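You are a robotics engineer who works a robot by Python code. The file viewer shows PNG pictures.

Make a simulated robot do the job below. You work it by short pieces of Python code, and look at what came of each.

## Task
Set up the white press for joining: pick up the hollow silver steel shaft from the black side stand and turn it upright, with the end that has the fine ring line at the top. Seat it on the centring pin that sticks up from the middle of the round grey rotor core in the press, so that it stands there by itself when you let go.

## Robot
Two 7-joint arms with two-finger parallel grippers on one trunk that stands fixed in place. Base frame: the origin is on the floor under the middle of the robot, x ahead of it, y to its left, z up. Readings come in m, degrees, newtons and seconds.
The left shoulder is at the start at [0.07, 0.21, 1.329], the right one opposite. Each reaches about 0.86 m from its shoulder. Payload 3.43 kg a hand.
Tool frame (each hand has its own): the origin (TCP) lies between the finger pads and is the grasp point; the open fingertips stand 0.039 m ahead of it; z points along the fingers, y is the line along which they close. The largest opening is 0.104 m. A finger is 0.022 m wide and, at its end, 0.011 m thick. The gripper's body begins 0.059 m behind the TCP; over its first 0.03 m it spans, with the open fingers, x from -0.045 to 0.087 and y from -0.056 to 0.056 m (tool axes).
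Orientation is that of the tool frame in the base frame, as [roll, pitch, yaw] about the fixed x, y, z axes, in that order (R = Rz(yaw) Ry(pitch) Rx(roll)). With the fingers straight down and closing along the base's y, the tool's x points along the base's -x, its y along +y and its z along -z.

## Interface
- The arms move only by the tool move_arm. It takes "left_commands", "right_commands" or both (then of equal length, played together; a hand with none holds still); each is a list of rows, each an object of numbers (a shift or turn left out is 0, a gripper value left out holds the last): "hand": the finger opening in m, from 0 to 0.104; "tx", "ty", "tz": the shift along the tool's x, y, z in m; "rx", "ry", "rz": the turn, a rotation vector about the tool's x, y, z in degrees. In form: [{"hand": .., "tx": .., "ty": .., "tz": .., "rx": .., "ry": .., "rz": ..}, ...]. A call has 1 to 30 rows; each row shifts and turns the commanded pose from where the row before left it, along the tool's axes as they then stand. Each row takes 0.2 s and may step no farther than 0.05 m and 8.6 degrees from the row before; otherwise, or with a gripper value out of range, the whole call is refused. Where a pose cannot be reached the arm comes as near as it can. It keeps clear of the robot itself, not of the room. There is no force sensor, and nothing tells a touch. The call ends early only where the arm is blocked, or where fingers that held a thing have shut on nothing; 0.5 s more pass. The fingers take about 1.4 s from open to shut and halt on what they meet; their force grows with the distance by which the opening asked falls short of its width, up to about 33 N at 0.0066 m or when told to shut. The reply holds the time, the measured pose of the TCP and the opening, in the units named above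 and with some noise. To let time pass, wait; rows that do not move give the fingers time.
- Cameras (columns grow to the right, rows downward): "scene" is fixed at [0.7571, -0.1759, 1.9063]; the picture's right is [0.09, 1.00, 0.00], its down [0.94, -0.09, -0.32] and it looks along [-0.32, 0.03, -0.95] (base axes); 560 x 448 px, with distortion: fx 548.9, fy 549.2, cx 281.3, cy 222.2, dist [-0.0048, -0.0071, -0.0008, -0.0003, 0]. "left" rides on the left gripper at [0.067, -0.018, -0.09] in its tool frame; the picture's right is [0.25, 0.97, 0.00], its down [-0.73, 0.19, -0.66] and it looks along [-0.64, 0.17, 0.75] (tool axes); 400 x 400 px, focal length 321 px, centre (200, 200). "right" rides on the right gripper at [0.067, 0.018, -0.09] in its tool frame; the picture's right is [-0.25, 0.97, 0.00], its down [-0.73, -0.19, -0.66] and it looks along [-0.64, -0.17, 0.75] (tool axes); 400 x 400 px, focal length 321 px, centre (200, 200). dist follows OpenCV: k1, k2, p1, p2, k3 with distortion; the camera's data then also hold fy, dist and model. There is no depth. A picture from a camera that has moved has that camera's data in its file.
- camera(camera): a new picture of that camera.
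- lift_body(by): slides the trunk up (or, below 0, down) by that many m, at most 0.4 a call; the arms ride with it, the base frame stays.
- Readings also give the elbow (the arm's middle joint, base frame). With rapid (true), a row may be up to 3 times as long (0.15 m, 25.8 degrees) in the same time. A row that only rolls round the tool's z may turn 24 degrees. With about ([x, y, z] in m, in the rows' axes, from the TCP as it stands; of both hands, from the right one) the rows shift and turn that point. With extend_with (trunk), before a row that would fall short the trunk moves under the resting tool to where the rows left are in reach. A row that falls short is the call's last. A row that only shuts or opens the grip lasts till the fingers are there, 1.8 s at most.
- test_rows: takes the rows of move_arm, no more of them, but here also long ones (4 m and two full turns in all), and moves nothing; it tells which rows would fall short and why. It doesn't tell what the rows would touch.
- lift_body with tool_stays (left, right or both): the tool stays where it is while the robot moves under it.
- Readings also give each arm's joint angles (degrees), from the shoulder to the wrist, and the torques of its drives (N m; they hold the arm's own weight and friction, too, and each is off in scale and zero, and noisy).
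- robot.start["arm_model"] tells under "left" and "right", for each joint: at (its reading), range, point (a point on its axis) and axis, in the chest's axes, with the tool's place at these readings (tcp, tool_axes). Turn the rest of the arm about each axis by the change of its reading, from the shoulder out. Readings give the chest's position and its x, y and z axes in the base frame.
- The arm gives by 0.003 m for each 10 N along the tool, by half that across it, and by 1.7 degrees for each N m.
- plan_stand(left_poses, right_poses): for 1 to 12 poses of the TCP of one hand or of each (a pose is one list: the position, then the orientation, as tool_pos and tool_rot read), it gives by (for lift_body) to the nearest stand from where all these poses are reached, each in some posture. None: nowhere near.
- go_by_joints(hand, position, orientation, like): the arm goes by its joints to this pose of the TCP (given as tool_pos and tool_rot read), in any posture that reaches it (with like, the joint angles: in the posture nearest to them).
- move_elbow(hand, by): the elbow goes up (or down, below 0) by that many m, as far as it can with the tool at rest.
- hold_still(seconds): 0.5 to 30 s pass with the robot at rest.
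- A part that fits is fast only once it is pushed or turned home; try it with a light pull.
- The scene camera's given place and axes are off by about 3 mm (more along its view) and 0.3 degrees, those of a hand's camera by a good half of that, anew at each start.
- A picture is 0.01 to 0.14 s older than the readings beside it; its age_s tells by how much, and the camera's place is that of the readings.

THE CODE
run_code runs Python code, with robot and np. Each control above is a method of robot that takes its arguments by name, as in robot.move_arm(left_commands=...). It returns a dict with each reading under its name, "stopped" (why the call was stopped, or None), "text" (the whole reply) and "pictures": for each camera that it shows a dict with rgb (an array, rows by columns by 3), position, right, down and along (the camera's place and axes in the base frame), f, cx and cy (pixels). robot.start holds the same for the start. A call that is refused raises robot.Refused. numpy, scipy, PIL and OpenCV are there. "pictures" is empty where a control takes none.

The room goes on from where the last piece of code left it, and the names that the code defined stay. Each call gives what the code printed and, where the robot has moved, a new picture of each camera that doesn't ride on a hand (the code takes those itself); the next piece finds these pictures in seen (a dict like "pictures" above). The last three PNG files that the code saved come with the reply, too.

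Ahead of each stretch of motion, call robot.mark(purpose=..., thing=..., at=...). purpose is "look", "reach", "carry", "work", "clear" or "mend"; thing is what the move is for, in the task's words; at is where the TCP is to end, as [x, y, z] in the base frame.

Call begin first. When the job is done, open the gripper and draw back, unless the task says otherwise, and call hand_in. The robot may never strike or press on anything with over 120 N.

Request:
begin()

```text
The code runs in /workdir/runs/start0.
t: 0.0
left_tool_pos: [0.4464, 0.0188, 1.2776]
left_tool_rot: [-179.9, 0.0, -179.9]
left_gripper_width: 0.1038
left_joint angles: [144.9, 4.9, -124.5, 104.0, -48.3, 46.4, -170.3]
left_joint torques: [14.61, 2.55, 3.6, -5.2, -0.17, 0.02, -0.07]
left_elbow: [0.2891, 0.2163, 1.6125]
right_tool_pos: [0.3545, -0.3549, 1.2763]
right_tool_rot: [180.0, -0.1, 180.0]
right_gripper_width: 0.1037
right_joint angles: [-7.8, 133.3, 24.0, 126.6, -69.3, 40.2, 146.8]
right_joint torques: [8.82, 10.39, 4.8, -3.77, 0.15, -0.08, 0.02]
right_elbow: [0.1311, -0.4585, 1.5785]
trunk travel left (down, up): [-0.824, 0.116]
chest position: [0.0025, -0.0014, 1.3284]
chest axes: [[1.0, 0.0, -0.003], [0.0, 1.0, 0.0015], [0.003, -0.0015, 1.0]]
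at 0 s; pictures: scene
```

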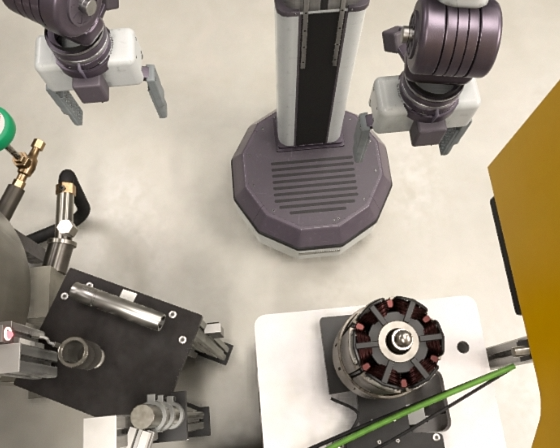

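```python
import cv2, json
from PIL import Image
print(robot.start.keys())
print(robot.start['text'])
print(robot.start['arm_model'])
def save(p,name,scale=2,crop=None):
    im=p['rgb']
    if crop: im=im[crop[1]:crop[3],crop[0]:crop[2]]
    im=cv2.resize(im,None,fx=scale,fy=scale,interpolation=cv2.INTER_CUBIC)
    Image.fromarray(im).save(name)
S=robot.camera(camera='scene')['pictures']['scene']
L=robot.camera(camera='left')['pictures']['left']
R=robot.camera(camera='right')['pictures']['right']
for p in (S,L,R): print({k:v for k,v in p.items() if k!='rgb'})
save(S,'s.png',2.5);save(L,'l.png');save(R,'r.png')
```

```text
dict_keys(['stopped', 'text', 't', 'left_tool_pos', 'left_tool_rot', 'left_gripper_width', 'left_joint angles', 'left_joint torques', 'left_elbow', 'right_tool_pos', 'right_tool_rot', 'right_gripper_width', 'right_joint angles', 'right_joint torques', 'right_elbow', 'trunk travel left (down, up)', 'chest position', 'chest axes', 'pictures', 'arm_model'])
t: 0.0
left_tool_pos: [0.4464, 0.0188, 1.2776]
left_tool_rot: [-179.9, 0.0, -179.9]
left_gripper_width: 0.1038
left_joint angles: [144.9, 4.9, -124.5, 104.0, -48.3, 46.4, -170.3]
left_joint torques: [14.61, 2.55, 3.6, -5.2, -0.17, 0.02, -0.07]
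left_elbow: [0.2891, 0.2163, 1.6125]
right_tool_pos: [0.3545, -0.3549, 1.2763]
right_tool_rot: [180.0, -0.1, 180.0]
right_gripper_width: 0.1037
right_joint angles: [-7.8, 133.3, 24.0, 126.6, -69.3, 40.2, 146.8]
right_joint torques: [8.82, 10.39, 4.8, -3.77, 0.15, -0.08, 0.02]
right_elbow: [0.1311, -0.4585, 1.5785]
trunk travel left (down, up): [-0.824, 0.116]
chest position: [0.0025, -0.0014, 1.3284]
chest axes: [[1.0, 0.0, -0.003], [0.0, 1.0, 0.0015], [0.003, -0.0015, 1.0]]
{'left': {'at': [144.95, 4.93, -124.46, 104.05, -48.29, 46.45, -170.26], 'range': [[-66.0, 170.0], [-23.0, 147.0], [-147.0, 147.0], [2.0, 144.0], [-84.0, 84.0], [-115.0, 115.0], [-172.0, 172.0]], 'point': [[0.0661, 0.1409, 0.0002], [0.0661, 0.2116, 0.0001], [0.1268, 0.2208, 0.0872], [0.2837, 0.2176, 0.2823], [0.3826, 0.0315, 0.2029], [0.4369, 0.0221, 0.151], [0.4372, 0.0219, 0.096]], 'axis': [[0.0, -1.0, 0.0015], [-0.8203, 0.0009, 0.5719], [-0.5698, -0.0871, -0.8171], [0.6486, 0.563, -0.5123], [-0.6753, 0.115, -0.7286], [0.1693, 0.9856, -0.0014], [-0.0052, 0.0024, 1.0]], 'slides': [False, False, False, False, False, False, False], 'tcp': [0.438, 0.0216, -0.0485], 'tool_axes': [[-1.0, 0.0002, -0.0052], [0.0002, 1.0, -0.0024], [0.0052, -0.0024, -1.0]]}, 'right': {'at': [-7.77, 133.28, 24.01, 126.58, -69.28, 40.22, 146.82], 'range': [[-66.0, 170.0], [-23.0, 147.0], [-147.0, 147.0], [2.0, 144.0], [-84.0, 84.0], [-115.0, 115.0], [-172.0, 172.0]], 'point': [[0.0661, -0.1368, 0.0006], [0.0661, -0.2075, 0.0008], [0.0757, -0.2849, 0.0733], [0.1269, -0.4572, 0.2477], [0.3034, -0.3231, 0.2077], [0.3446, -0.35, 0.1501], [0.3448, -0.35, 0.0951]], 'axis': [[0.0, -1.0, 0.0015], [-0.9912, 0.0002, 0.1323], [0.0907, -0.727, 0.6806], [-0.3153, 0.6273, 0.7121], [0.6359, -0.4174, 0.6492], [0.5474, 0.8369, 0.0019], [0.0049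, -0.001, -1.0]], 'slides': [False, False, False, False, False, False, False], 'tcp': [0.3456, -0.3502, -0.0494], 'tool_axes': [[-1.0, 0.0002, -0.0049], [0.0002, 1.0, -0.001], [0.0049, -0.001, -1.0]]}}
{'position': array([ 0.7571, -0.1759,  1.9063]), 'right': array([0.0928, 0.9957, 0.    ]), 'down': array([ 0.9439, -0.0879, -0.3182]), 'along': array([-0.3168,  0.0295, -0.948 ]), 'f': 548.9, 'cx': 281.3, 'cy': 222.2, 'fy': 549.2, 'dist': array([-0.0048, -0.0071, -0.0008, -0.0003,  0.    ]), 'model': 'radial', 'age_s': 0.084}
{'position': array([3.7820e-01, 1.0000e-04, 1.3669e+00]), 'right': array([-2.530e-01,  9.674e-01,  6.000e-04]), 'down': array([0.7293, 0.1903, 0.6572]), 'along': array([ 0.6357,  0.1668, -0.7538]), 'f': 321.0, 'cx': 200.0, 'cy': 200.0, 'age_s': 0.022}
{'position': array([ 0.2847, -0.337 ,  1.3674]), 'right': array([0.2543, 0.9671, 0.0017]), 'down': array([ 0.7312, -0.1934,  0.6542]), 'along': array([ 0.6329, -0.1652, -0.7564]), 'f': 321.0, 'cx': 200.0, 'cy': 200.0, 'age_s': 0.027}
at 0 s; pictures: s.png, l.png, r.png
```

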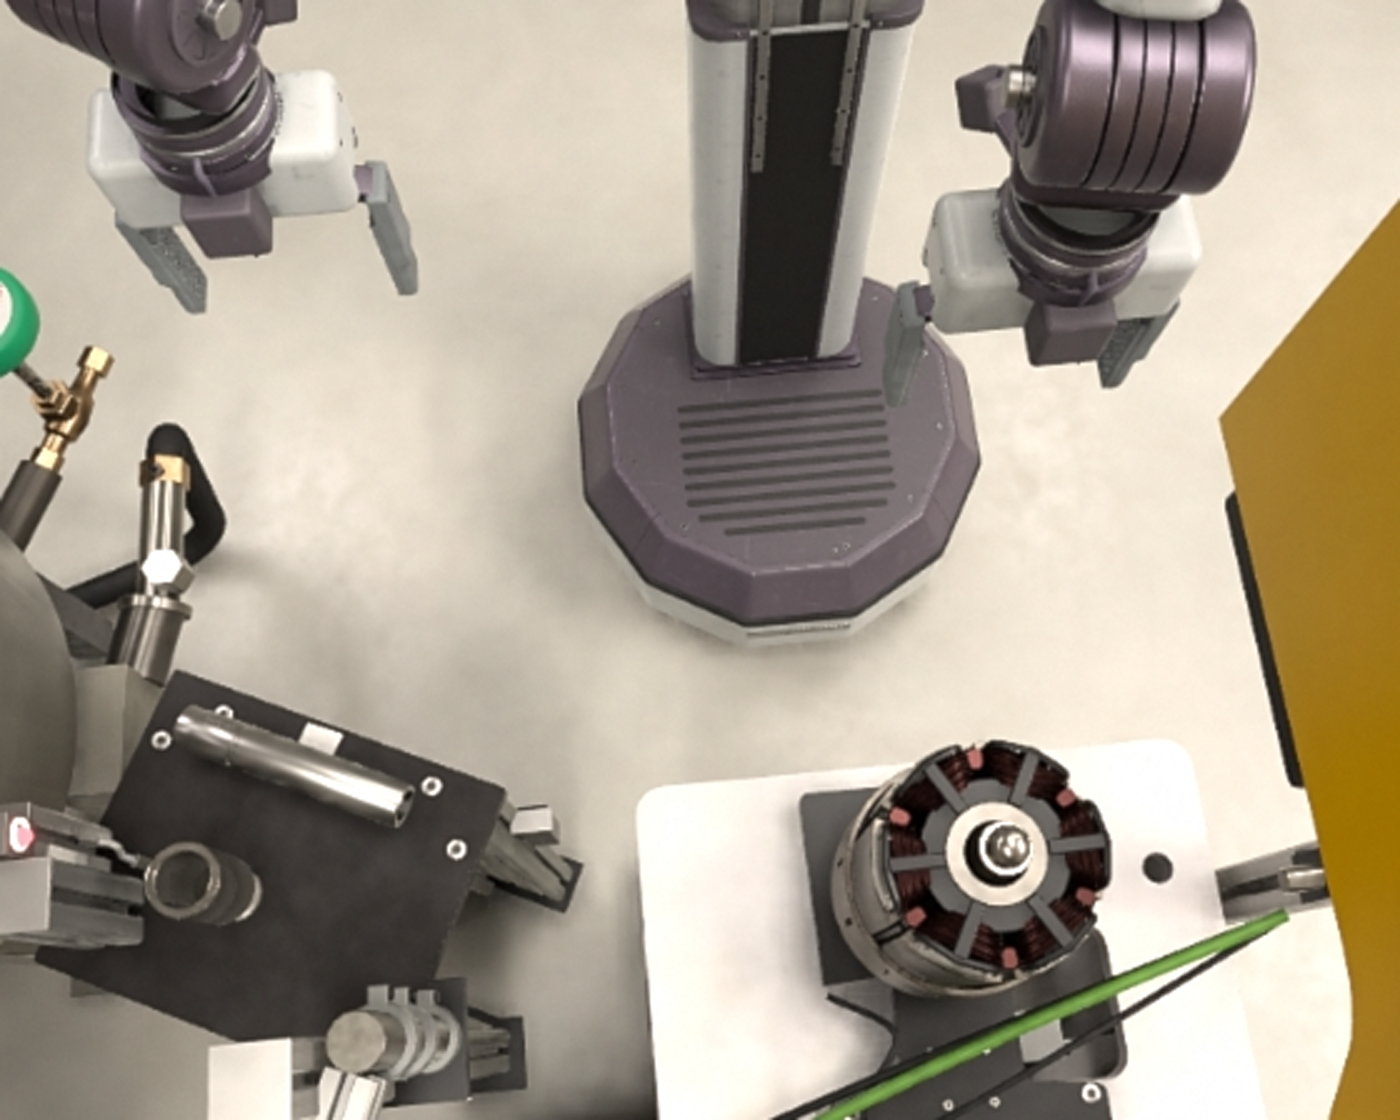

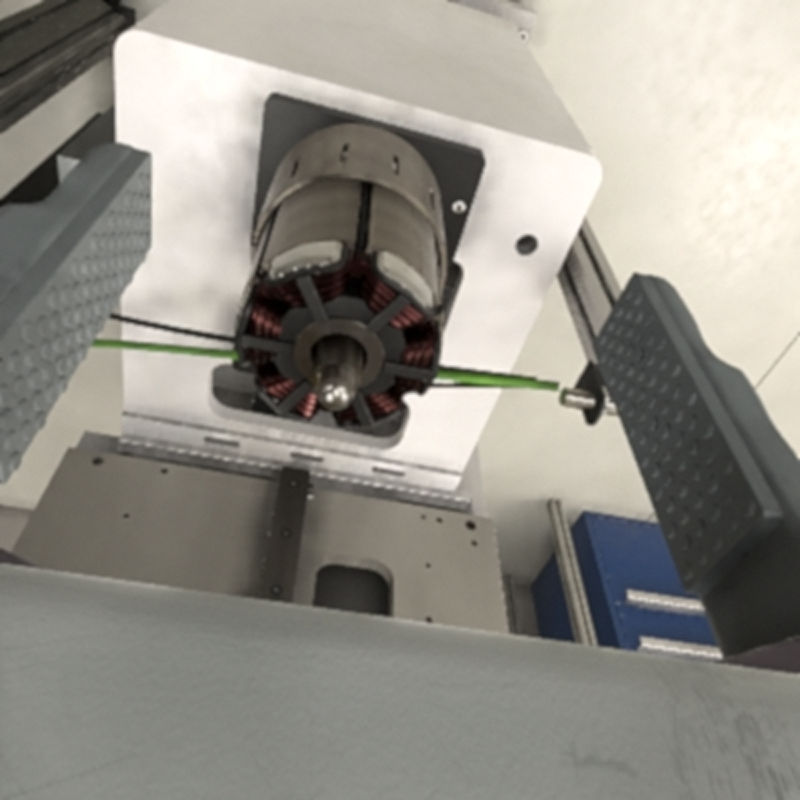

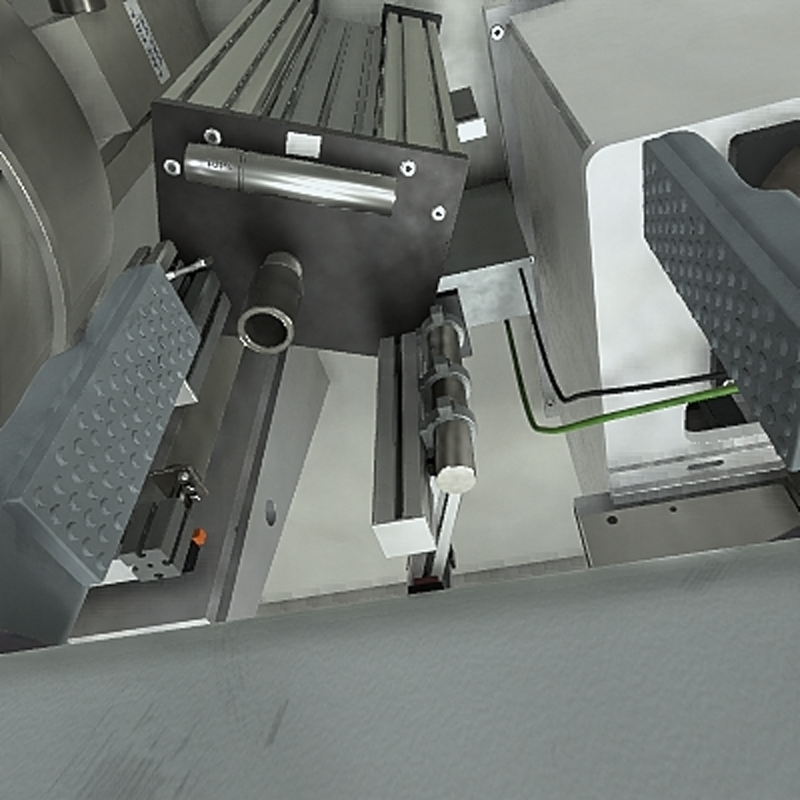

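```python
save(S,'s1.png',8,(55,260,195,350));save(R,'r1.png',8,(75,50,215,130));save(S,'s2.png',8,(330,280,460,410))
```

```text
at 0 s; pictures: s1.png, r1.png, s2.png
```

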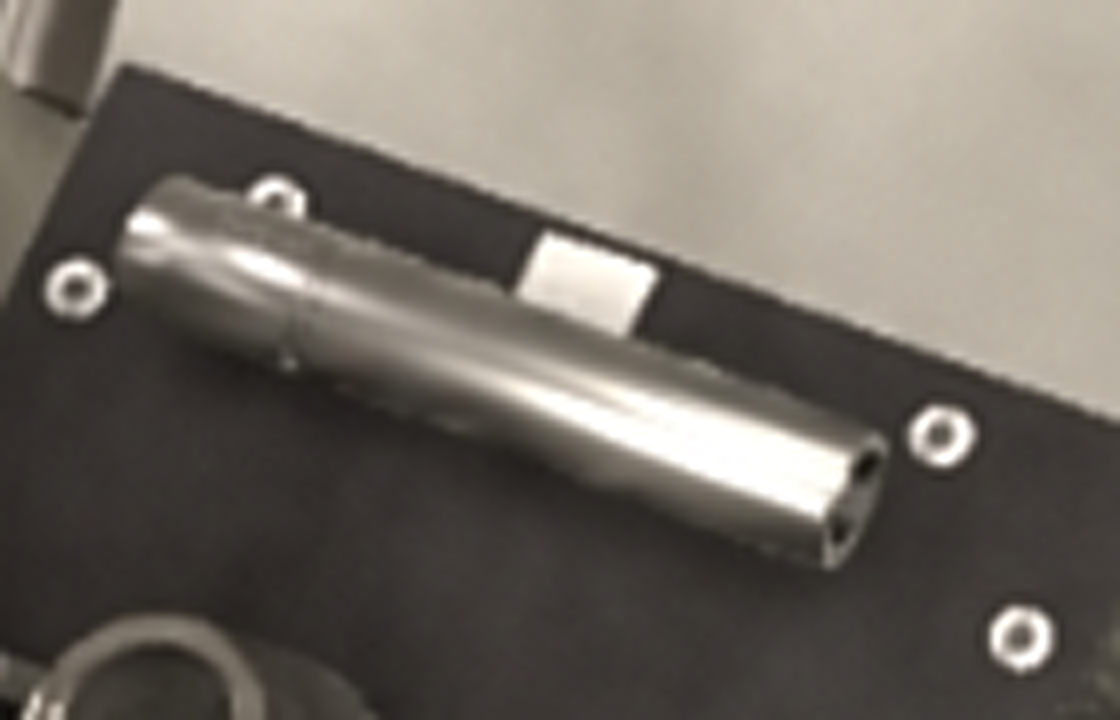

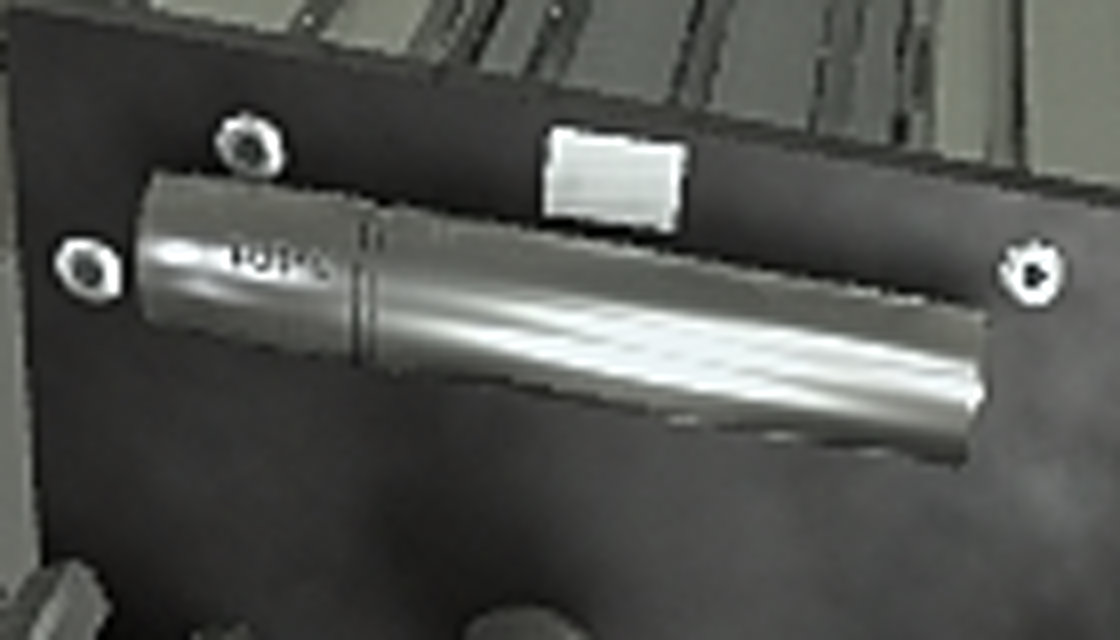

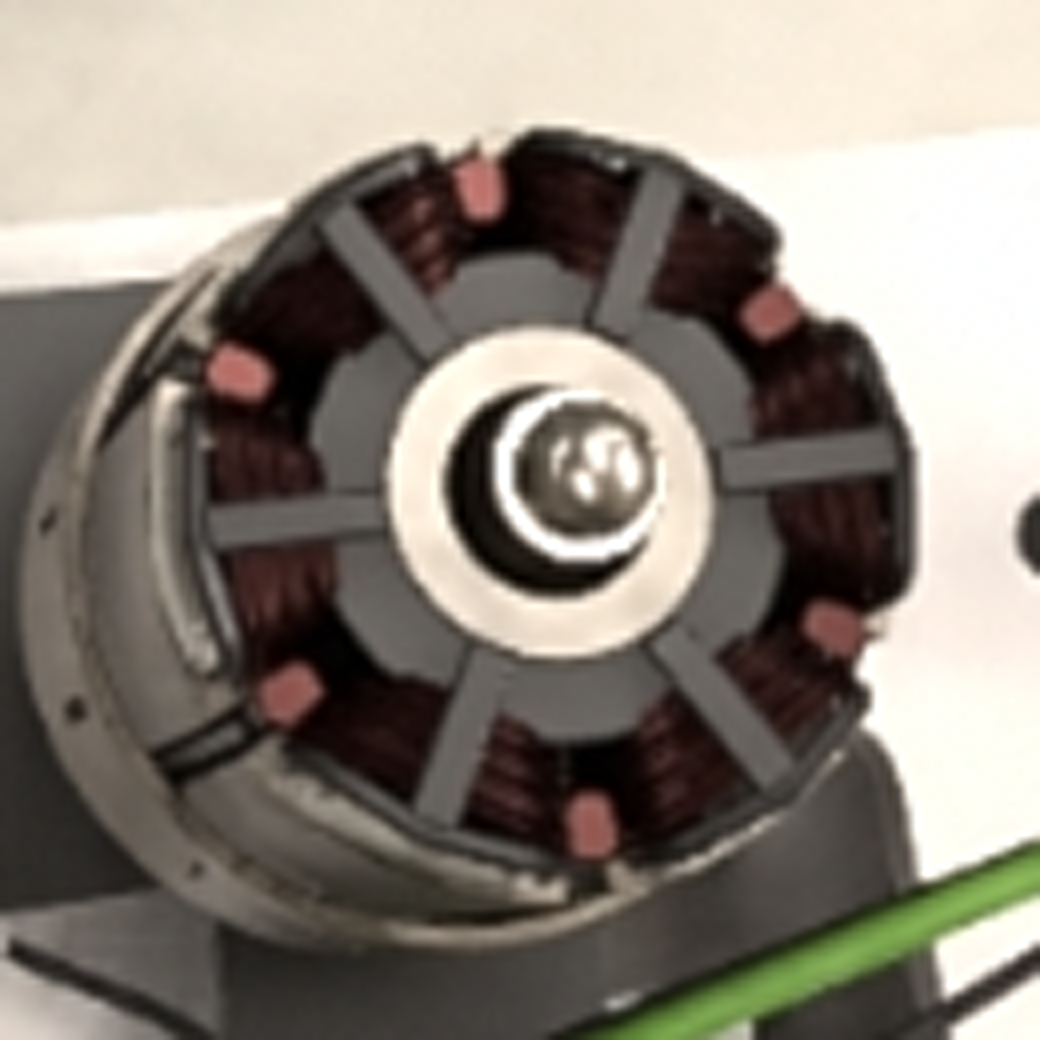

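```python
def ray(p,u,v):
    fx=p['f'];fy=p.get('fy',fx)
    if 'dist' in p:
        K=np.array([[fx,0,p['cx']],[0,fy,p['cy']],[0,0,1]])
        x,y=cv2.undistortPoints(np.array([[[u,v]]],float),K,np.array(p['dist'],float))[0,0]
    else: x=(u-p['cx'])/fx;y=(v-p['cy'])/fy
    d=x*np.array(p['right'])+y*np.array(p['down'])+np.array(p['along'])
    return np.array(p['position'],float),d/np.linalg.norm(d)
def proj(p,X):
    X=np.atleast_2d(X)-p['position']
    c=np.stack([X@p['right'],X@p['down'],X@p['along']],1)
    fx=p['f'];fy=p.get('fy',fx)
    K=np.array([[fx,0,p['cx']],[0,fy,p['cy']],[0,0,1]])
    uv=cv2.projectPoints(c,np.zeros(3),np.zeros(3),K,np.array(p.get('dist',np.zeros(5)),float))[0][:,0]
    return uv
def tri(*obs):
    A=np.zeros((3,3));b=np.zeros(3);rs=[ray(*o) for o in obs]
    for o,d in rs:
        M=np.eye(3)-np.outer(d,d);A+=M;b+=M@o
    X=np.linalg.solve(A,b)
    return X,[round(float(np.linalg.norm(np.cross(X-o,d))),4) for o,d in rs]
def onz(p,u,v,z):
    o,d=ray(p,u,v);return o+d*(z-o[2])/d[2]
def z2(x,y,x0,y0,s): return (x0+(x+.5)/s-.5,y0+(y+.5)/s-.5)
np.set_printoptions(precision=4,suppress=True)
s=lambda x,y:(S,)+z2(x,y,55,260,8)
r=lambda x,y:(R,)+z2(x,y,75,50,8)
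for n,a,b in [('screw1',s(76,289),r(89,269)),('screw2',s(276,204),r(250,147)),('screw3',s(941,436),r(1032,273)),('screw4',s(1021,638),(R,219,106.3)),('corner',s(124,63),r(8,8)),('wh1',s(543,231),r(550,127)),('wh2',s(658,267),r(686,143)),
  ('endL',s(150,240),r(148,246)),('endR',s(853,502),r(975,390))]:
    print(n,*tri(a,b))
save(L,'l1.png',8,(110,110,230,230))
```

```text
screw1 [ 0.4759 -0.6419  0.6785] [0.0008, 0.0008]
screw2 [ 0.4571 -0.5852  0.6806] [0.0009, 0.0009]
screw3 [ 0.5404 -0.3973  0.6838] [0.0023, 0.0023]
screw4 [ 0.598  -0.3766  0.6858] [0.0026, 0.0026]
corner [ 0.4108 -0.6307  0.6769] [0.0009, 0.0009]
wh1 [ 0.472  -0.5084  0.682 ] [0.0018, 0.0018]
wh2 [ 0.4851 -0.476   0.6814] [0.0021, 0.0021]
endL [ 0.4686 -0.6144  0.6994] [0.0003, 0.0003]
endR [ 0.5597 -0.4182  0.7034] [0.0022, 0.0022]
at 0 s; pictures: l1.png
```

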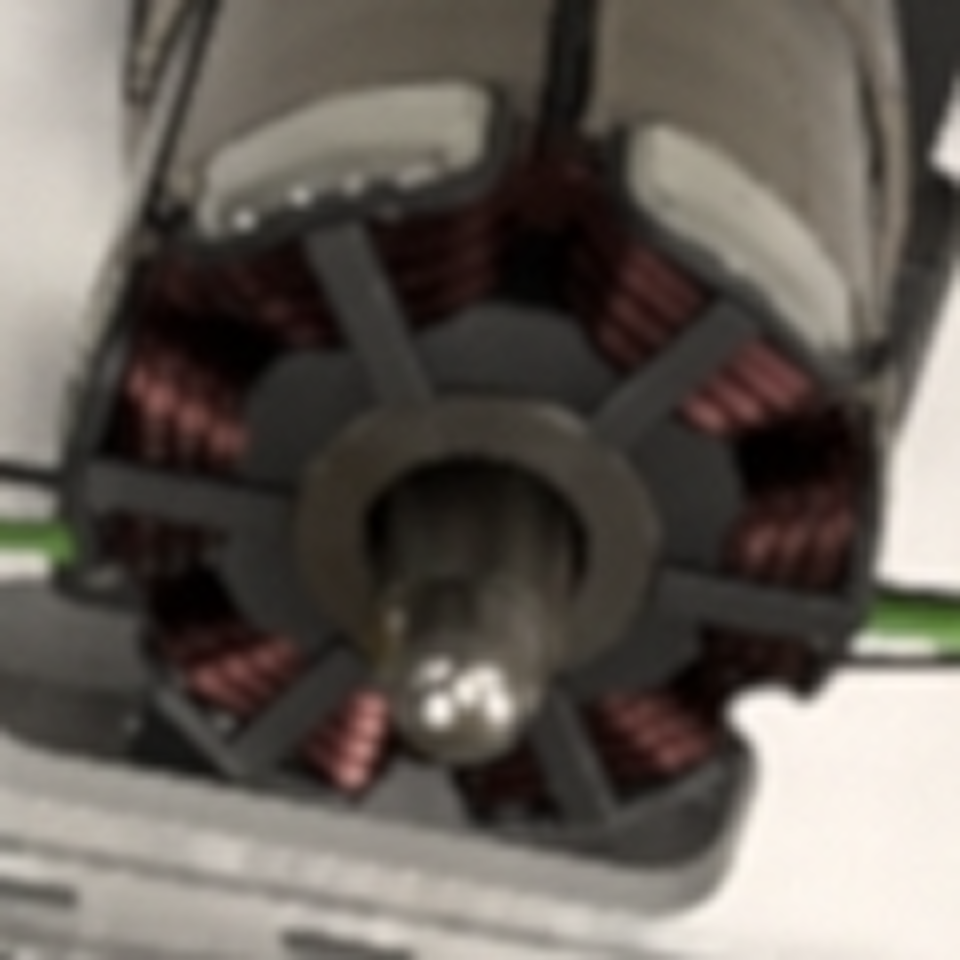

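```python
s2=lambda x,y:(S,)+z2(x,y,330,280,8)
l=lambda x,y:(L,)+z2(x,y,110,110,8)
for n,a,b in [('hub',s2(551,492),l(478,545)),('tip',s2(590,467),l(455,705)),('spokeL',s2(210,530),l(88,490)),('spokeR',s2(893,450),l(855,620)),('spokeUL',s2(338,213),l(330,233)),('spokeUR',s2(665,178),l(740,315)),('hole',(S,463,347),(L,263,122))]:
    print(n,*tri(a,b))
```

```text
hub [0.673  0.0286 0.9795] [0.0011, 0.0011]
tip [0.6732 0.0274 1.0257] [0.0016, 0.0016]
spokeL [ 0.6747 -0.0435  0.9844] [0.0014, 0.0014]
spokeR [0.6712 0.1014 0.981 ] [0.0019, 0.0019]
spokeUL [ 0.6118 -0.0082  0.9828] [0.0006, 0.0006]
spokeUR [0.6106 0.0629 0.9813] [0.0013, 0.0013]
hole [0.6735 0.2238 0.7069] [0.0005, 0.0005]
at 0 s; pictures: none, as the robot has not moved
```

```python
from scipy.spatial.transform import Rotation as Rot, Slerp
sa=lambda x,y:(S,)+z2(x,y,0,0,2.5)
ra=lambda x,y:(R,)+z2(x,y,0,0,2)
la=lambda x,y:(L,)+z2(x,y,0,0,2)
for n,a,b in [('tubetop',sa(182,881),ra(265,329)),('sensor top',sa(357,1041),ra(455,478)),('post corner',sa(209,1047),ra(374,524)),('small pin',sa(140,862),ra(207,262)),('press corner',sa(645,795),ra(590,150)),('green end',sa(1285,915),la(558,385))]:
    print(n,*tri(a,b))
def pose(pos,Rm): return list(map(float,pos))+list(map(float,Rot.from_matrix(Rm).as_euler('xyz',degrees=True)))
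eT=np.array([0.4686,-0.6144,0.70]);eB=np.array([0.5597,-0.4182,0.70])
a=(eB-eT);print(np.linalg.norm(a));a/=np.linalg.norm(a);C=(eT+eB)/2
dn=np.array([0,0,-1.])
def Rpick(phi):
    p=np.radians(phi);z=dn*np.cos(p)+a*np.sin(p);x=-a*np.cos(p)+dn*np.sin(p);return np.stack([x,np.cross(z,x),z],1)
def Rplace(th,phi):
    p=np.radians(phi);t=np.radians(th);h=np.array([np.cos(t),np.sin(t),0])
    z=h*np.cos(p)+dn*np.sin(p);x=-dn*np.cos(p)+h*np.sin(p);return np.stack([x,np.cross(z,x),z],1)
for phi in (0,20):
  for th in (30,45,60,75):
    print(phi,th,robot.plan_stand(right_poses=[pose(C,Rpick(phi)),pose([0.673,0.028,1.11],Rplace(th,phi)),pose([0.673,0.028,1.17],Rplace(th,phi))])['text'])
```

```text
tubetop [ 0.6196 -0.572   0.8095] [0.001, 0.001]
sensor top [ 0.7512 -0.4051  0.9424] [0.0013, 0.0013]
post corner [ 0.7468 -0.4864  0.9864] [0.0028, 0.0028]
small pin [ 0.5852 -0.6514  0.6905] [0.0015, 0.0015]
press corner [ 0.5671 -0.2085  0.6935] [0.0021, 0.0021]
green end [0.7272 0.2502 0.8837] [0.0007, 0.0007]
0.21631839958727497
solution.py:74: UserWarning: Gimbal lock detected. Setting third angle to zero since it is not possible to uniquely determine all angles.
0 30 by: -0.4
0 45 by: -0.4
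0 60 by: -0.3
0 75 by: -0.3
20 30 by: -0.3
20 45 by: -0.3
20 60 by: -0.2
20 75 by: -0.2
at 0 s; pictures: scene
```

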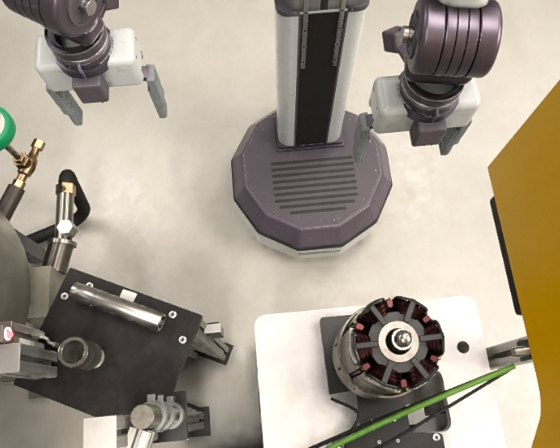

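```python
import warnings;warnings.filterwarnings('ignore')
from scipy.optimize import least_squares
AM=robot.start['arm_model']
CH0=np.array(robot.start['chest position']);CA=np.array(robot.start['chest axes']).T
def rod(k,t):
    K=np.array([[0,-k[2],k[1]],[k[2],0,-k[0]],[-k[1],k[0],0]]);return np.eye(3)+np.sin(t)*K+(1-np.cos(t))*K@K
def fk(h,q,dz=0,pts=False):
    m=AM[h];Rm=np.eye(3);t=np.zeros(3);P=[]
    for i in range(7):
        ax=np.array(m['axis'][i]);ax=ax/np.linalg.norm(ax);pt=np.array(m['point'][i])
        P.append(Rm@pt+t)
        Ri=rod(ax,np.radians(q[i]-m['at'][i]));ti=pt-Ri@pt
        t=Rm@ti+t;Rm=Rm@Ri
    c=CH0+[0,0,dz]
    p=c+CA@(Rm@np.array(m['tcp'])+t);Rt=CA@Rm@np.array(m['tool_axes']).T
    if pts: return p,Rt,np.array([c+CA@x for x in P])
    return p,Rt
q0=np.array(robot.start['right_joint angles'])
print(fk('right',q0,pts=True))
def ik(h,p,Rm,qs,dz=0,w=0.002):
    rg=np.array(AM[h]['range'])
    def f(q):
        pp,RR=fk(h,q,dz);return np.r_[(pp-p)*10,Rot.from_matrix(RR@Rm.T).as_rotvec()*2,w*np.radians(q-qs)]
    r=least_squares(f,np.clip(qs,rg[:,0]+1.1,rg[:,1]-1.1),bounds=(rg[:,0]+1,rg[:,1]-1),max_nfev=60)
    return r.x,np.linalg.norm(r.fun[:3])/10,np.degrees(np.linalg.norm(r.fun[3:6])/2)
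import time;t=time.time()
rng=np.random.default_rng(0);rg=np.array(AM['right']['range'])
np.set_printoptions(precision=3,suppress=True,linewidth=150)
for phi in (0,15,30):
  for dz in (-0.15,-0.25,-0.35):
    q,e,er=ik('right',C,Rpick(phi),q0,dz);print('pick',phi,dz,q.round(),round(e,4),round(er,1))
print(time.time()-t)
```

```text
(array([ 0.3478, -0.3516,  1.2772]), array([[-1.    , -0.0001,  0.0012],
       [-0.0001,  1.    , -0.0004],
       [-0.0012, -0.0004, -1.    ]]), array([[ 0.0686, -0.1382,  1.3286],
       [ 0.0686, -0.2089,  1.3287],
       [ 0.0785, -0.2864,  1.4011],
       [ 0.1303, -0.4589,  1.5751],
       [ 0.3066, -0.3247,  1.5345],
       [ 0.3476, -0.3516,  1.4768],
       [ 0.3476, -0.3515,  1.4218]]))
pick 0 -0.15 [-65. 132.  -1.  90. -11.   9.  66.] 0.1017 10.5
pick 0 -0.25 [-65. 140.  -2.  81. -13.  23.  70.] 0.027 4.5
pick 0 -0.35 [-57. 140.   2.  76. -28.  37.  64.] 0.0 0.0
pick 15 -0.15 [  68.   47. -109.   32.  -51.   34.   21.] 0.0 0.0
pick 15 -0.25 [-65. 132.  -1.  78.  -4.  30.  68.] 0.0267 4.5
pick 15 -0.35 [-57. 131.   4.  73. -20.  44.  61.] 0.0 0.0
pick 30 -0.15 [  64.   48. -122.   29.  -22.   57.   40.] 0.0 0.0
pick 30 -0.25 [ 75.  56. -99.  37. -64.  41.  11.] 0.0 0.0
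pick 30 -0.35 [-60. 123.  10.  68. -11.  53.  61.] 0.0 0.0
1.3056931495666504
at 0 s; pictures: none, as the robot has not moved
```

```python
def fkJ(h,q,dz=0):
    m=AM[h];Rm=np.eye(3);t=np.zeros(3);P=[];A=[]
    for i in range(7):
        ax=np.array(m['axis'][i]);ax=ax/np.linalg.norm(ax);pt=np.array(m['point'][i])
        P.append(Rm@pt+t);A.append(Rm@ax)
        Ri=rod(ax,np.radians(q[i]-m['at'][i]));t=Rm@(pt-Ri@pt)+t;Rm=Rm@Ri
    c=CH0+[0,0,dz]
    p=c+CA@(Rm@np.array(m['tcp'])+t);Rt=CA@Rm@np.array(m['tool_axes']).T
    P=c+np.array(P)@CA.T;A=np.array(A)@CA.T
    J=np.vstack([np.cross(A,p-P).T,A.T])
    return p,Rt,J,P
def ik2(h,p,Rm,qs,dz=0,n=60,cen=0.0):
    rg=np.array(AM[h]['range']);q=np.array(qs,float);W=np.diag([1,1,1,.25,.25,.25])
    mid=rg.mean(1);hw=(rg[:,1]-rg[:,0])/2
    for k in range(n):
        pp,RR,J,P=fkJ(h,q,dz)
        e=W@np.r_[p-pp,cv2.Rodrigues(Rm@RR.T)[0].ravel()];J=W@J
        if np.linalg.norm(e)<1e-4 and (cen==0 or k>n-10): break
        free=np.ones(7)
        for _ in range(3):
            Jf=J*free;Ji=Jf.T@np.linalg.inv(Jf@Jf.T+1e-4*np.eye(6))
            dq=np.degrees(Ji@e)
            if cen and k<n-10: dq+=(np.eye(7)-Ji@Jf)@(-cen*((q-mid)/hw)**5*free)
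            bad=((q+dq<rg[:,0]+1)&(q<=rg[:,0]+1.01))|((q+dq>rg[:,1]-1)&(q>=rg[:,1]-1.01))
            if not bad.any(): break
            free[bad]=0
        dq*=min(1,20/(np.abs(dq).max()+1e-9))
        q=np.clip(q+dq,rg[:,0]+1,rg[:,1]-1)
    return q,np.linalg.norm(e),P
def marg(q): return np.minimum(q-rg[:,0],rg[:,1]-q).min()
def sols(p,Rm,dz,N=14):
    out=[]
    for i in range(N):
        q,e,P=ik2('right',p,Rm,q0 if i==0 else rng.uniform(rg[:,0],rg[:,1]),dz,50,10)
        if e<1e-3 and all(np.abs(q-o[0]).max()>35 for o in out): out.append((q,P[3]))
    return out
t=time.time()
for phi in (0,20):
  for dz in (-0.15,-0.25,-0.32):
    for q,el in sols(C,Rpick(phi),dz): print('pick',phi,dz,q.round(),el,marg(q).round())
  for th in (45,70):
   for dz in (0,-0.15,-0.3):
    for q,el in sols(np.array([0.673,0.028,1.11]),Rplace(th,phi),dz): print('place',phi,th,dz,q.round(),el,marg(q).round())
print(time.time()-t)
```

```text
pick 0 -0.15 [ 65.  34. -72.   3. -70.  -4. -10.] [ 0.354 -0.382  1.055] 1.0
pick 0 -0.15 [  35.   19.   25.   52.   24.  -92. -120.] [ 0.279 -0.339  0.922] 23.0
pick 0 -0.25 [ 91.  17. 123.  59.  61.  17. 124.] [ 0.401 -0.337  1.067] 23.0
pick 0 -0.25 [  81.   54. -100.   53.  -73.    6.   26.] [ 0.3   -0.477  1.036] 11.0
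pick 0 -0.25 [  40.   19.   45.   64.  -47. -112.  -67.] [ 0.295 -0.348  0.841] 3.0
pick 0 -0.32 [-63. 136.  13.  73. -36.  33.  58.] [ 0.315 -0.45   1.099] 3.0
pick 0 -0.32 [  97.   55. -115.   62.  -75.   12.   32.] [ 0.293 -0.485  1.024] 9.0
pick 0 -0.32 [100.  15. 121.  67.  62.  22. 120.] [ 0.401 -0.328  1.054] 22.0
place 0 45 0 [  65.   27.  -96.   85.   23.  -10. -111.] [ 0.366 -0.345  1.187] 50.0
place 0 45 0 [  44.   22.  -55.   86.   -4.   -7. -133.] [ 0.315 -0.32   1.096] 39.0
place 0 45 -0.15 [  67.   30.  -67.   98.   -6.  -20. -110.] [ 0.369 -0.361  1.063] 46.0
place 0 45 -0.3 [ 95.  31. -80.  97. -15. -20. -84.] [ 0.385 -0.369  1.062] 47.0
place 0 70 0 [ 51.  -7.  33.  38. -83. -28. 170.] [ 0.36  -0.182  1.126] 1.0
place 0 70 0 [  71.   24. -102.   65.   22.   29.  -98.] [ 0.384 -0.328  1.214] 45.0
place 0 70 0 [  54.   20.  -52.   64.  -29.   27. -136.] [ 0.355 -0.31   1.143] 36.0
place 0 70 -0.15 [  89.   30. -104.   79.   15.   21.  -88.] [ 0.391 -0.36   1.164] 43.0
place 0 70 -0.15 [  63.   22.  -43.   76.  -40.   15. -124.] [ 0.378 -0.323  1.044] 44.0
place 0 70 -0.3 [  86.   27.  -60.   77.  -30.   18. -100.] [ 0.397 -0.346  1.021] 50.0
pick 20 -0.15 [ 39.  24.  54.  40. -28. -92. -91.] [ 0.278 -0.378  0.945] 23.0
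pick 20 -0.15 [  67.   47. -112.   29.  -46.   42.   23.] [ 0.307 -0.447  1.063] 27.0
pick 20 -0.25 [  79.   58. -103.   49.  -63.   29.   20.] [ 0.276 -0.495  1.033] 21.0
pick 20 -0.25 [  42.   19.   53.   63.  -12. -112. -103.] [ 0.301 -0.346  0.846] 3.0
pick 20 -0.32 [-63. 128.   8.  70. -15.  45.  61.] [ 0.278 -0.487  1.083] 3.0
pick 20 -0.32 [  93.   62. -109.   56.  -69.   29.   23.] [ 0.263 -0.508  1.007] 15.0
pick 20 -0.32 [102.  33. 135.  55.  71.  28. 119.] [ 0.354 -0.419  1.046] 12.0
place 20 45 0 [  56.   24.  -58.   89.  -26.  -23. -116.] [ 0.354 -0.331  1.154] 47.0
place 20 45 0 [ 76.  29. -94.  90.  -7. -19. -97.] [ 0.384 -0.352  1.246] 52.0
place 20 45 -0.15 [ 98.  30. -96.  96. -20. -17. -76.] [ 0.39  -0.358  1.218] 48.0
place 20 45 -0.15 [ 73.  24. -54.  93. -46. -26. -96.] [ 0.393 -0.332  1.098] 38.0
place 20 45 -0.3 [112.  27. -88.  88. -36.  -7. -67.] [ 0.376 -0.341  1.152] 48.0
place 20 45 -0.3 [ 94.  21. -53.  84. -59. -18. -83.] [ 0.407 -0.313  1.068] 25.0
place 20 70 0 [ 94. -16. 134.  51.  83. -37. -24.] [ 0.417 -0.133  1.331] 1.0
place 20 70 0 [  67.   24.  -67.   69.  -35.   15. -123.] [ 0.383 -0.327  1.209] 47.0
place 20 70 -0.15 [ 91.  28. -85.  78. -26.  19. -98.] [ 0.395 -0.351  1.186] 51.0
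place 20 70 -0.3 [103.  24. -75.  68. -44.  25. -95.] [ 0.395 -0.324  1.115] 40.0
5.209841012954712
at 0 s; pictures: none, as the robot has not moved
```

```python
print(tri(sa(135,670),ra(78,8)))
im=cv2.resize(R['rgb'],None,fx=3,fy=3,interpolation=cv2.INTER_CUBIC)
im=cv2.copyMakeBorder(im,300,0,300,0,cv2.BORDER_CONSTANT)
for (x,y),col in [((135,670),(255,0,0)),((10,545),(0,255,0)),((75,720),(0,0,255)),((50,860),(255,255,0))]:
    for z in np.arange(0.2,1.15,0.1):
        X=onz(*sa(x,y),z);uv=proj(R,X)[0]*3+300
        cv2.circle(im,tuple(uv.astype(int).tolist()),3,col,-1);cv2.putText(im,'%.1f'%z,tuple((uv+4).astype(int).tolist()),0,0.4,col)
Image.fromarray(im[:1100,:1000]).save('e.png')
save(S,'s3.png',5,(0,90,140,448))
```

```text
(array([ 0.333, -0.776,  0.413]), [0.0006, 0.0006])
at 0 s; pictures: e.png, s3.png
```

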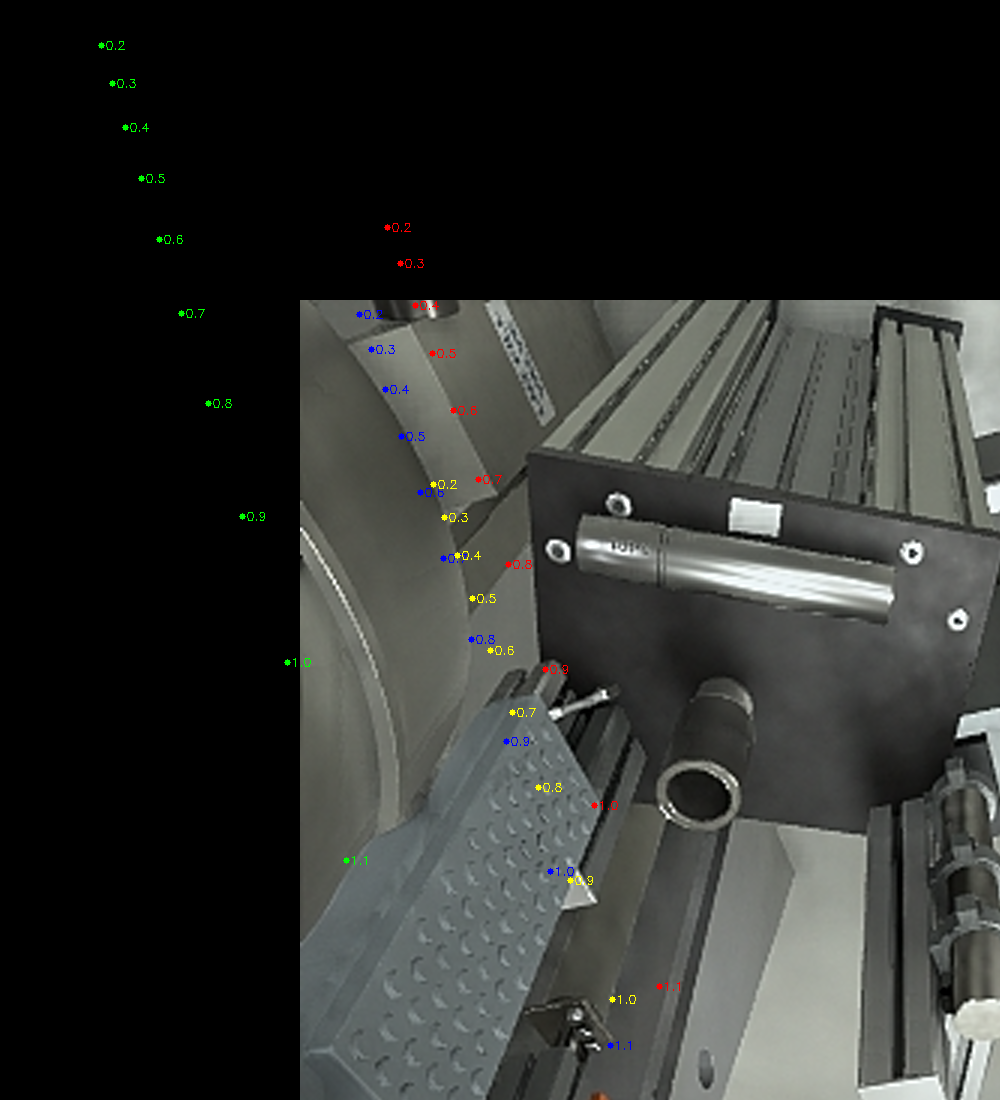

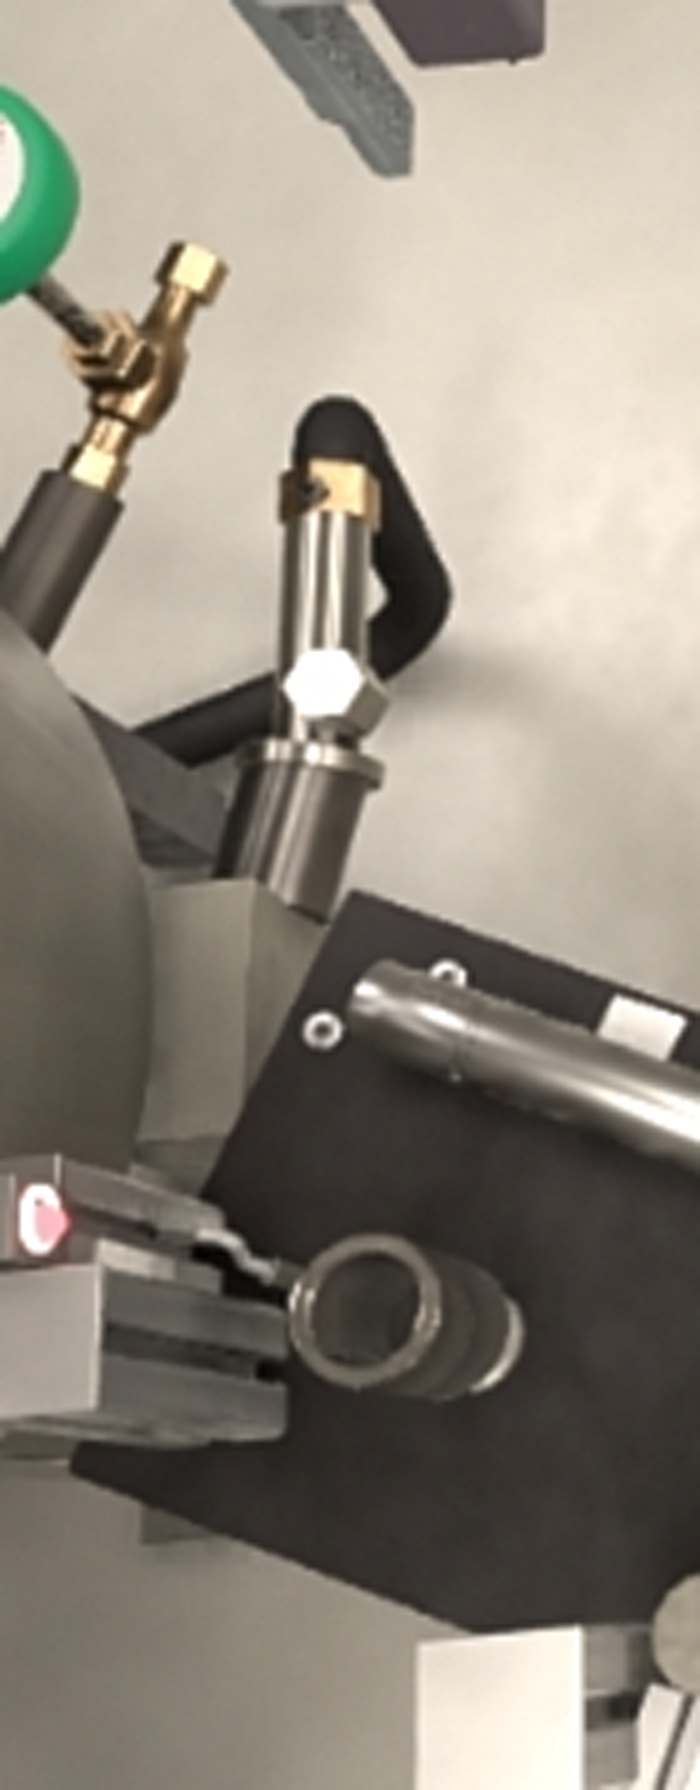

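```python
im=R['rgb'][0:230,0:130].astype(float);im=np.clip((im-40)*2.2,0,255).astype(np.uint8)
Image.fromarray(cv2.resize(im,None,fx=5,fy=5,interpolation=cv2.INTER_CUBIC)).save('t.png')
Rp=Rpick(15)
for dz in (-0.22,-0.25):
  qg,e,P=ik2('right',C-0.025*Rp[:,2],Rp,[79,50,-103,49,-63,29,20],dz,60,10);print(qg.round(),e,P[3:])
qp,e,P=ik2('right',C-0.025*Rp[:,2]+[0,0,0.14],Rp,qg,-0.25,60,10);print(qp.round(),e,P[3:])
for s_ in np.linspace(0,1,11):
    p,Rt,P=fk('right',q0+(qp-q0)*s_,0,True);print(round(s_,1),p,Rt[:,2],P[3],P[5])
```

```text
[  79.   57. -102.   49.  -65.   23.   20.] 8.69416067232258e-07 [[ 0.28  -0.492  1.061]
 [ 0.484 -0.557  0.991]
 [ 0.49  -0.569  0.917]
 [ 0.496 -0.556  0.864]]
[  84.   59. -104.   53.  -67.   23.   22.] 7.50577062255777e-07 [[ 0.274 -0.499  1.051]
 [ 0.483 -0.557  0.991]
 [ 0.49  -0.569  0.917]
 [ 0.496 -0.556  0.864]]
[ 112.   59. -122.   59.  -79.   30.   24.] 1.16659155118565e-06 [[ 0.262 -0.502  1.14 ]
 [ 0.482 -0.548  1.129]
 [ 0.49  -0.569  1.057]
 [ 0.496 -0.556  1.004]]
0.0 [ 0.348 -0.352  1.277] [ 0.001 -0.    -1.   ] [ 0.13  -0.459  1.575] [ 0.348 -0.352  1.477]
0.1 [ 0.349 -0.41   1.28 ] [ 0.106  0.118 -0.987] [ 0.083 -0.494  1.543] [ 0.328 -0.434  1.477]
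0.2 [ 0.346 -0.46   1.262] [ 0.198  0.232 -0.952] [ 0.051 -0.522  1.498] [ 0.306 -0.506  1.452]
0.3 [ 0.345 -0.494  1.227] [ 0.264  0.337 -0.904] [ 0.038 -0.544  1.447] [ 0.293 -0.561  1.408]
0.4 [ 0.354 -0.509  1.182] [ 0.296  0.43  -0.853] [ 0.044 -0.558  1.397] [ 0.295 -0.595  1.352]
0.5 [ 0.372 -0.508  1.136] [ 0.291  0.504 -0.813] [ 0.067 -0.564  1.355] [ 0.314 -0.609  1.298]
0.6 [ 0.397 -0.497  1.097] [ 0.256  0.55  -0.795] [ 0.104 -0.563  1.326] [ 0.346 -0.607  1.256]
0.7 [ 0.426 -0.484  1.071] [ 0.202  0.556 -0.806] [ 0.149 -0.556  1.315] [ 0.386 -0.595  1.232]
0.8 [ 0.456 -0.48   1.062] [ 0.147  0.509 -0.848] [ 0.194 -0.542  1.323] [ 0.427 -0.582  1.231]
0.9 [ 0.486 -0.492  1.075] [ 0.111  0.402 -0.909] [ 0.234 -0.524  1.349] [ 0.463 -0.572  1.256]
1.0 [ 0.511 -0.522  1.114] [ 0.109  0.235 -0.966] [ 0.262 -0.502  1.39 ] [ 0.49  -0.569  1.307]
at 0 s; pictures: t.png
```

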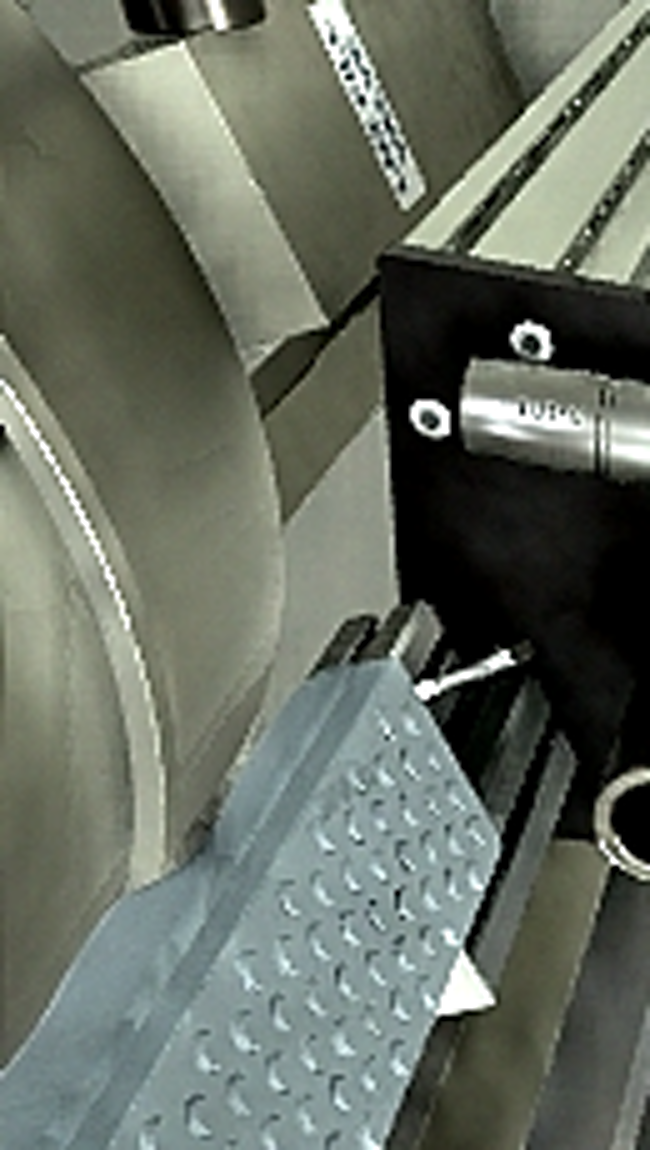

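```python
rp=[(R,)+z2(x,y,0,0,5) for x,y in [(20,0),(80,72),(130,145),(190,245),(245,370),(270,460),(282,560),(277,650)]]
sp=[(S,)+z2(x,y,0,90,5) for x,y in [(0,605),(45,655),(75,697),(115,780),(143,880),(155,980),(150,1070),(135,1150)]]
def circ(P):
    A=np.c_[2*P[:,0],2*P[:,1],np.ones(len(P))];s_=np.linalg.lstsq(A,(P[:,:2]**2).sum(1),rcond=None)[0]
    r_=np.sqrt(s_[2]+s_[0]**2+s_[1]**2);return s_[:2],r_,np.std(np.linalg.norm(P[:,:2]-s_[:2],axis=1))
for z in np.arange(0.3,1.0,0.05):
    print(round(z,2),circ(np.array([onz(*o,z) for o in rp+sp])),circ(np.array([onz(*o,z) for o in rp]))[:2])
```

```text
0.3 (array([ 0.397, -1.386]), np.float64(0.49263924274611304), np.float64(0.007324978180245173)) (array([ 0.429, -1.342]), np.float64(0.44147391084323223))
0.35 (array([ 0.403, -1.322]), np.float64(0.45262211693007215), np.float64(0.005044010558316228)) (array([ 0.422, -1.295]), np.float64(0.42079403868456666))
0.4 (array([ 0.408, -1.256]), np.float64(0.4106655372371734), np.float64(0.002704896420294553)) (array([ 0.416, -1.248]), np.float64(0.4001141665259021))
0.45 (array([ 0.411, -1.187]), np.float64(0.366403164375287), np.float64(0.0006746820336458391)) (array([ 0.409, -1.201]), np.float64(0.3794342943672314))
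0.5 (array([ 0.414, -1.115]), np.float64(0.3196387140924579), np.float64(0.0026344286258033673)) (array([ 0.402, -1.154]), np.float64(0.3587544222085624))
0.55 (array([ 0.415, -1.041]), np.float64(0.27069056341189196), np.float64(0.005550446388822027)) (array([ 0.395, -1.107]), np.float64(0.33807455004990045))
0.6 (array([ 0.415, -0.964]), np.float64(0.22096903501854942), np.float64(0.008961808142550909)) (array([ 0.389, -1.06 ]), np.float64(0.31739467789123177))
0.65 (array([ 0.413, -0.888]), np.float64(0.1735933686865848), np.float64(0.013126837502294719)) (array([ 0.382, -1.013]), np.float64(0.2967148057325577))
0.7 (array([ 0.411, -0.816]), np.float64(0.1333038247844336), np.float64(0.018366090872958603)) (array([ 0.375, -0.966]), np.float64(0.2760349335738938))
0.75 (array([ 0.41 , -0.753]), np.float64(0.10461694961448012), np.float64(0.024676201025399257)) (array([ 0.368, -0.919]), np.float64(0.25535506141522823))
0.8 (array([ 0.411, -0.699]), np.float64(0.08875935392502893), np.float64(0.03112126898346464)) (array([ 0.362, -0.871]), np.float64(0.2346751892565532))
0.85 (array([ 0.415, -0.652]), np.float64(0.08313081398257403), np.float64(0.03559185236285038)) (array([ 0.355, -0.824]), np.float64(0.21399531709789044))
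0.9 (array([ 0.422, -0.61 ]), np.float64(0.08459850633392334), np.float64(0.03854245891116486)) (array([ 0.348, -0.777]), np.float64(0.19331544493921995))
0.95 (array([ 0.431, -0.568]), np.float64(0.09161464813725276), np.float64(0.03923969872666972)) (array([ 0.341, -0.73 ]), np.float64(0.1726355727805519))
at 0 s; pictures: none, as the robot has not moved
```

```python
PHI=17;Rp=Rpick(PHI);DZ=-0.22
G=C-0.025*Rp[:,2];pre=G+[0,0,0.11]
qp,e,P=ik2('right',pre,Rp,[100,58,-118,55,-70,30,22],DZ,60,10);print(qp.round(),e)
ps=pose(pre-[0,0,DZ],Rp);print(ps)
robot.mark(purpose='reach',thing='hollow silver steel shaft',at=[float(x) for x in pre])
o=robot.go_by_joints(hand='right',position=ps[:3],orientation=ps[3:],like=[float(x) for x in qp]);print(o['text'])
R2=robot.camera(camera='right')['pictures']['right'];save(R2,'r.png')
```

```text
[ 100.   61. -113.   57.  -73.   27.   23.] 9.01271964645781e-07
[0.5110717756844703, -0.5229295017640717, 1.053907618899076, -180.0, 17.00000000000001, -114.90648479005046]
t: 5.1
left_tool_pos: [0.4462, 0.0185, 1.2773]
left_tool_rot: [180.0, -0.1, -179.9]
left_gripper_width: 0.1038
left_joint angles: [145.0, 5.1, -124.4, 104.3, -48.3, 46.4, -170.2]
left_joint torques: [14.55, 2.21, 3.36, -5.08, -0.2, -0.03, -0.15]
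left_elbow: [0.2875, 0.214, 1.6122]
right_tool_pos: [0.512, -0.5235, 1.0544]
right_tool_rot: [-180.0, 17.1, -115.3]
right_gripper_width: 0.1037
right_joint angles: [99.3, 63.2, -110.3, 60.4, -74.3, 25.1, 24.4]
right_joint torques: [16.9, -2.83, 5.71, -1.13, 0.37, 0.3, 0.01]
right_elbow: [0.2514, -0.5136, 1.3498]
trunk travel left (down, up): [-0.824, 0.116]
chest position: [0.0051, -0.0018, 1.3295]
chest axes: [[1.0, 0.0, -0.0036], [0.0, 1.0, 0.0022], [0.0036, -0.0022, 1.0]]
at 5 s; pictures: scene, r.png
```

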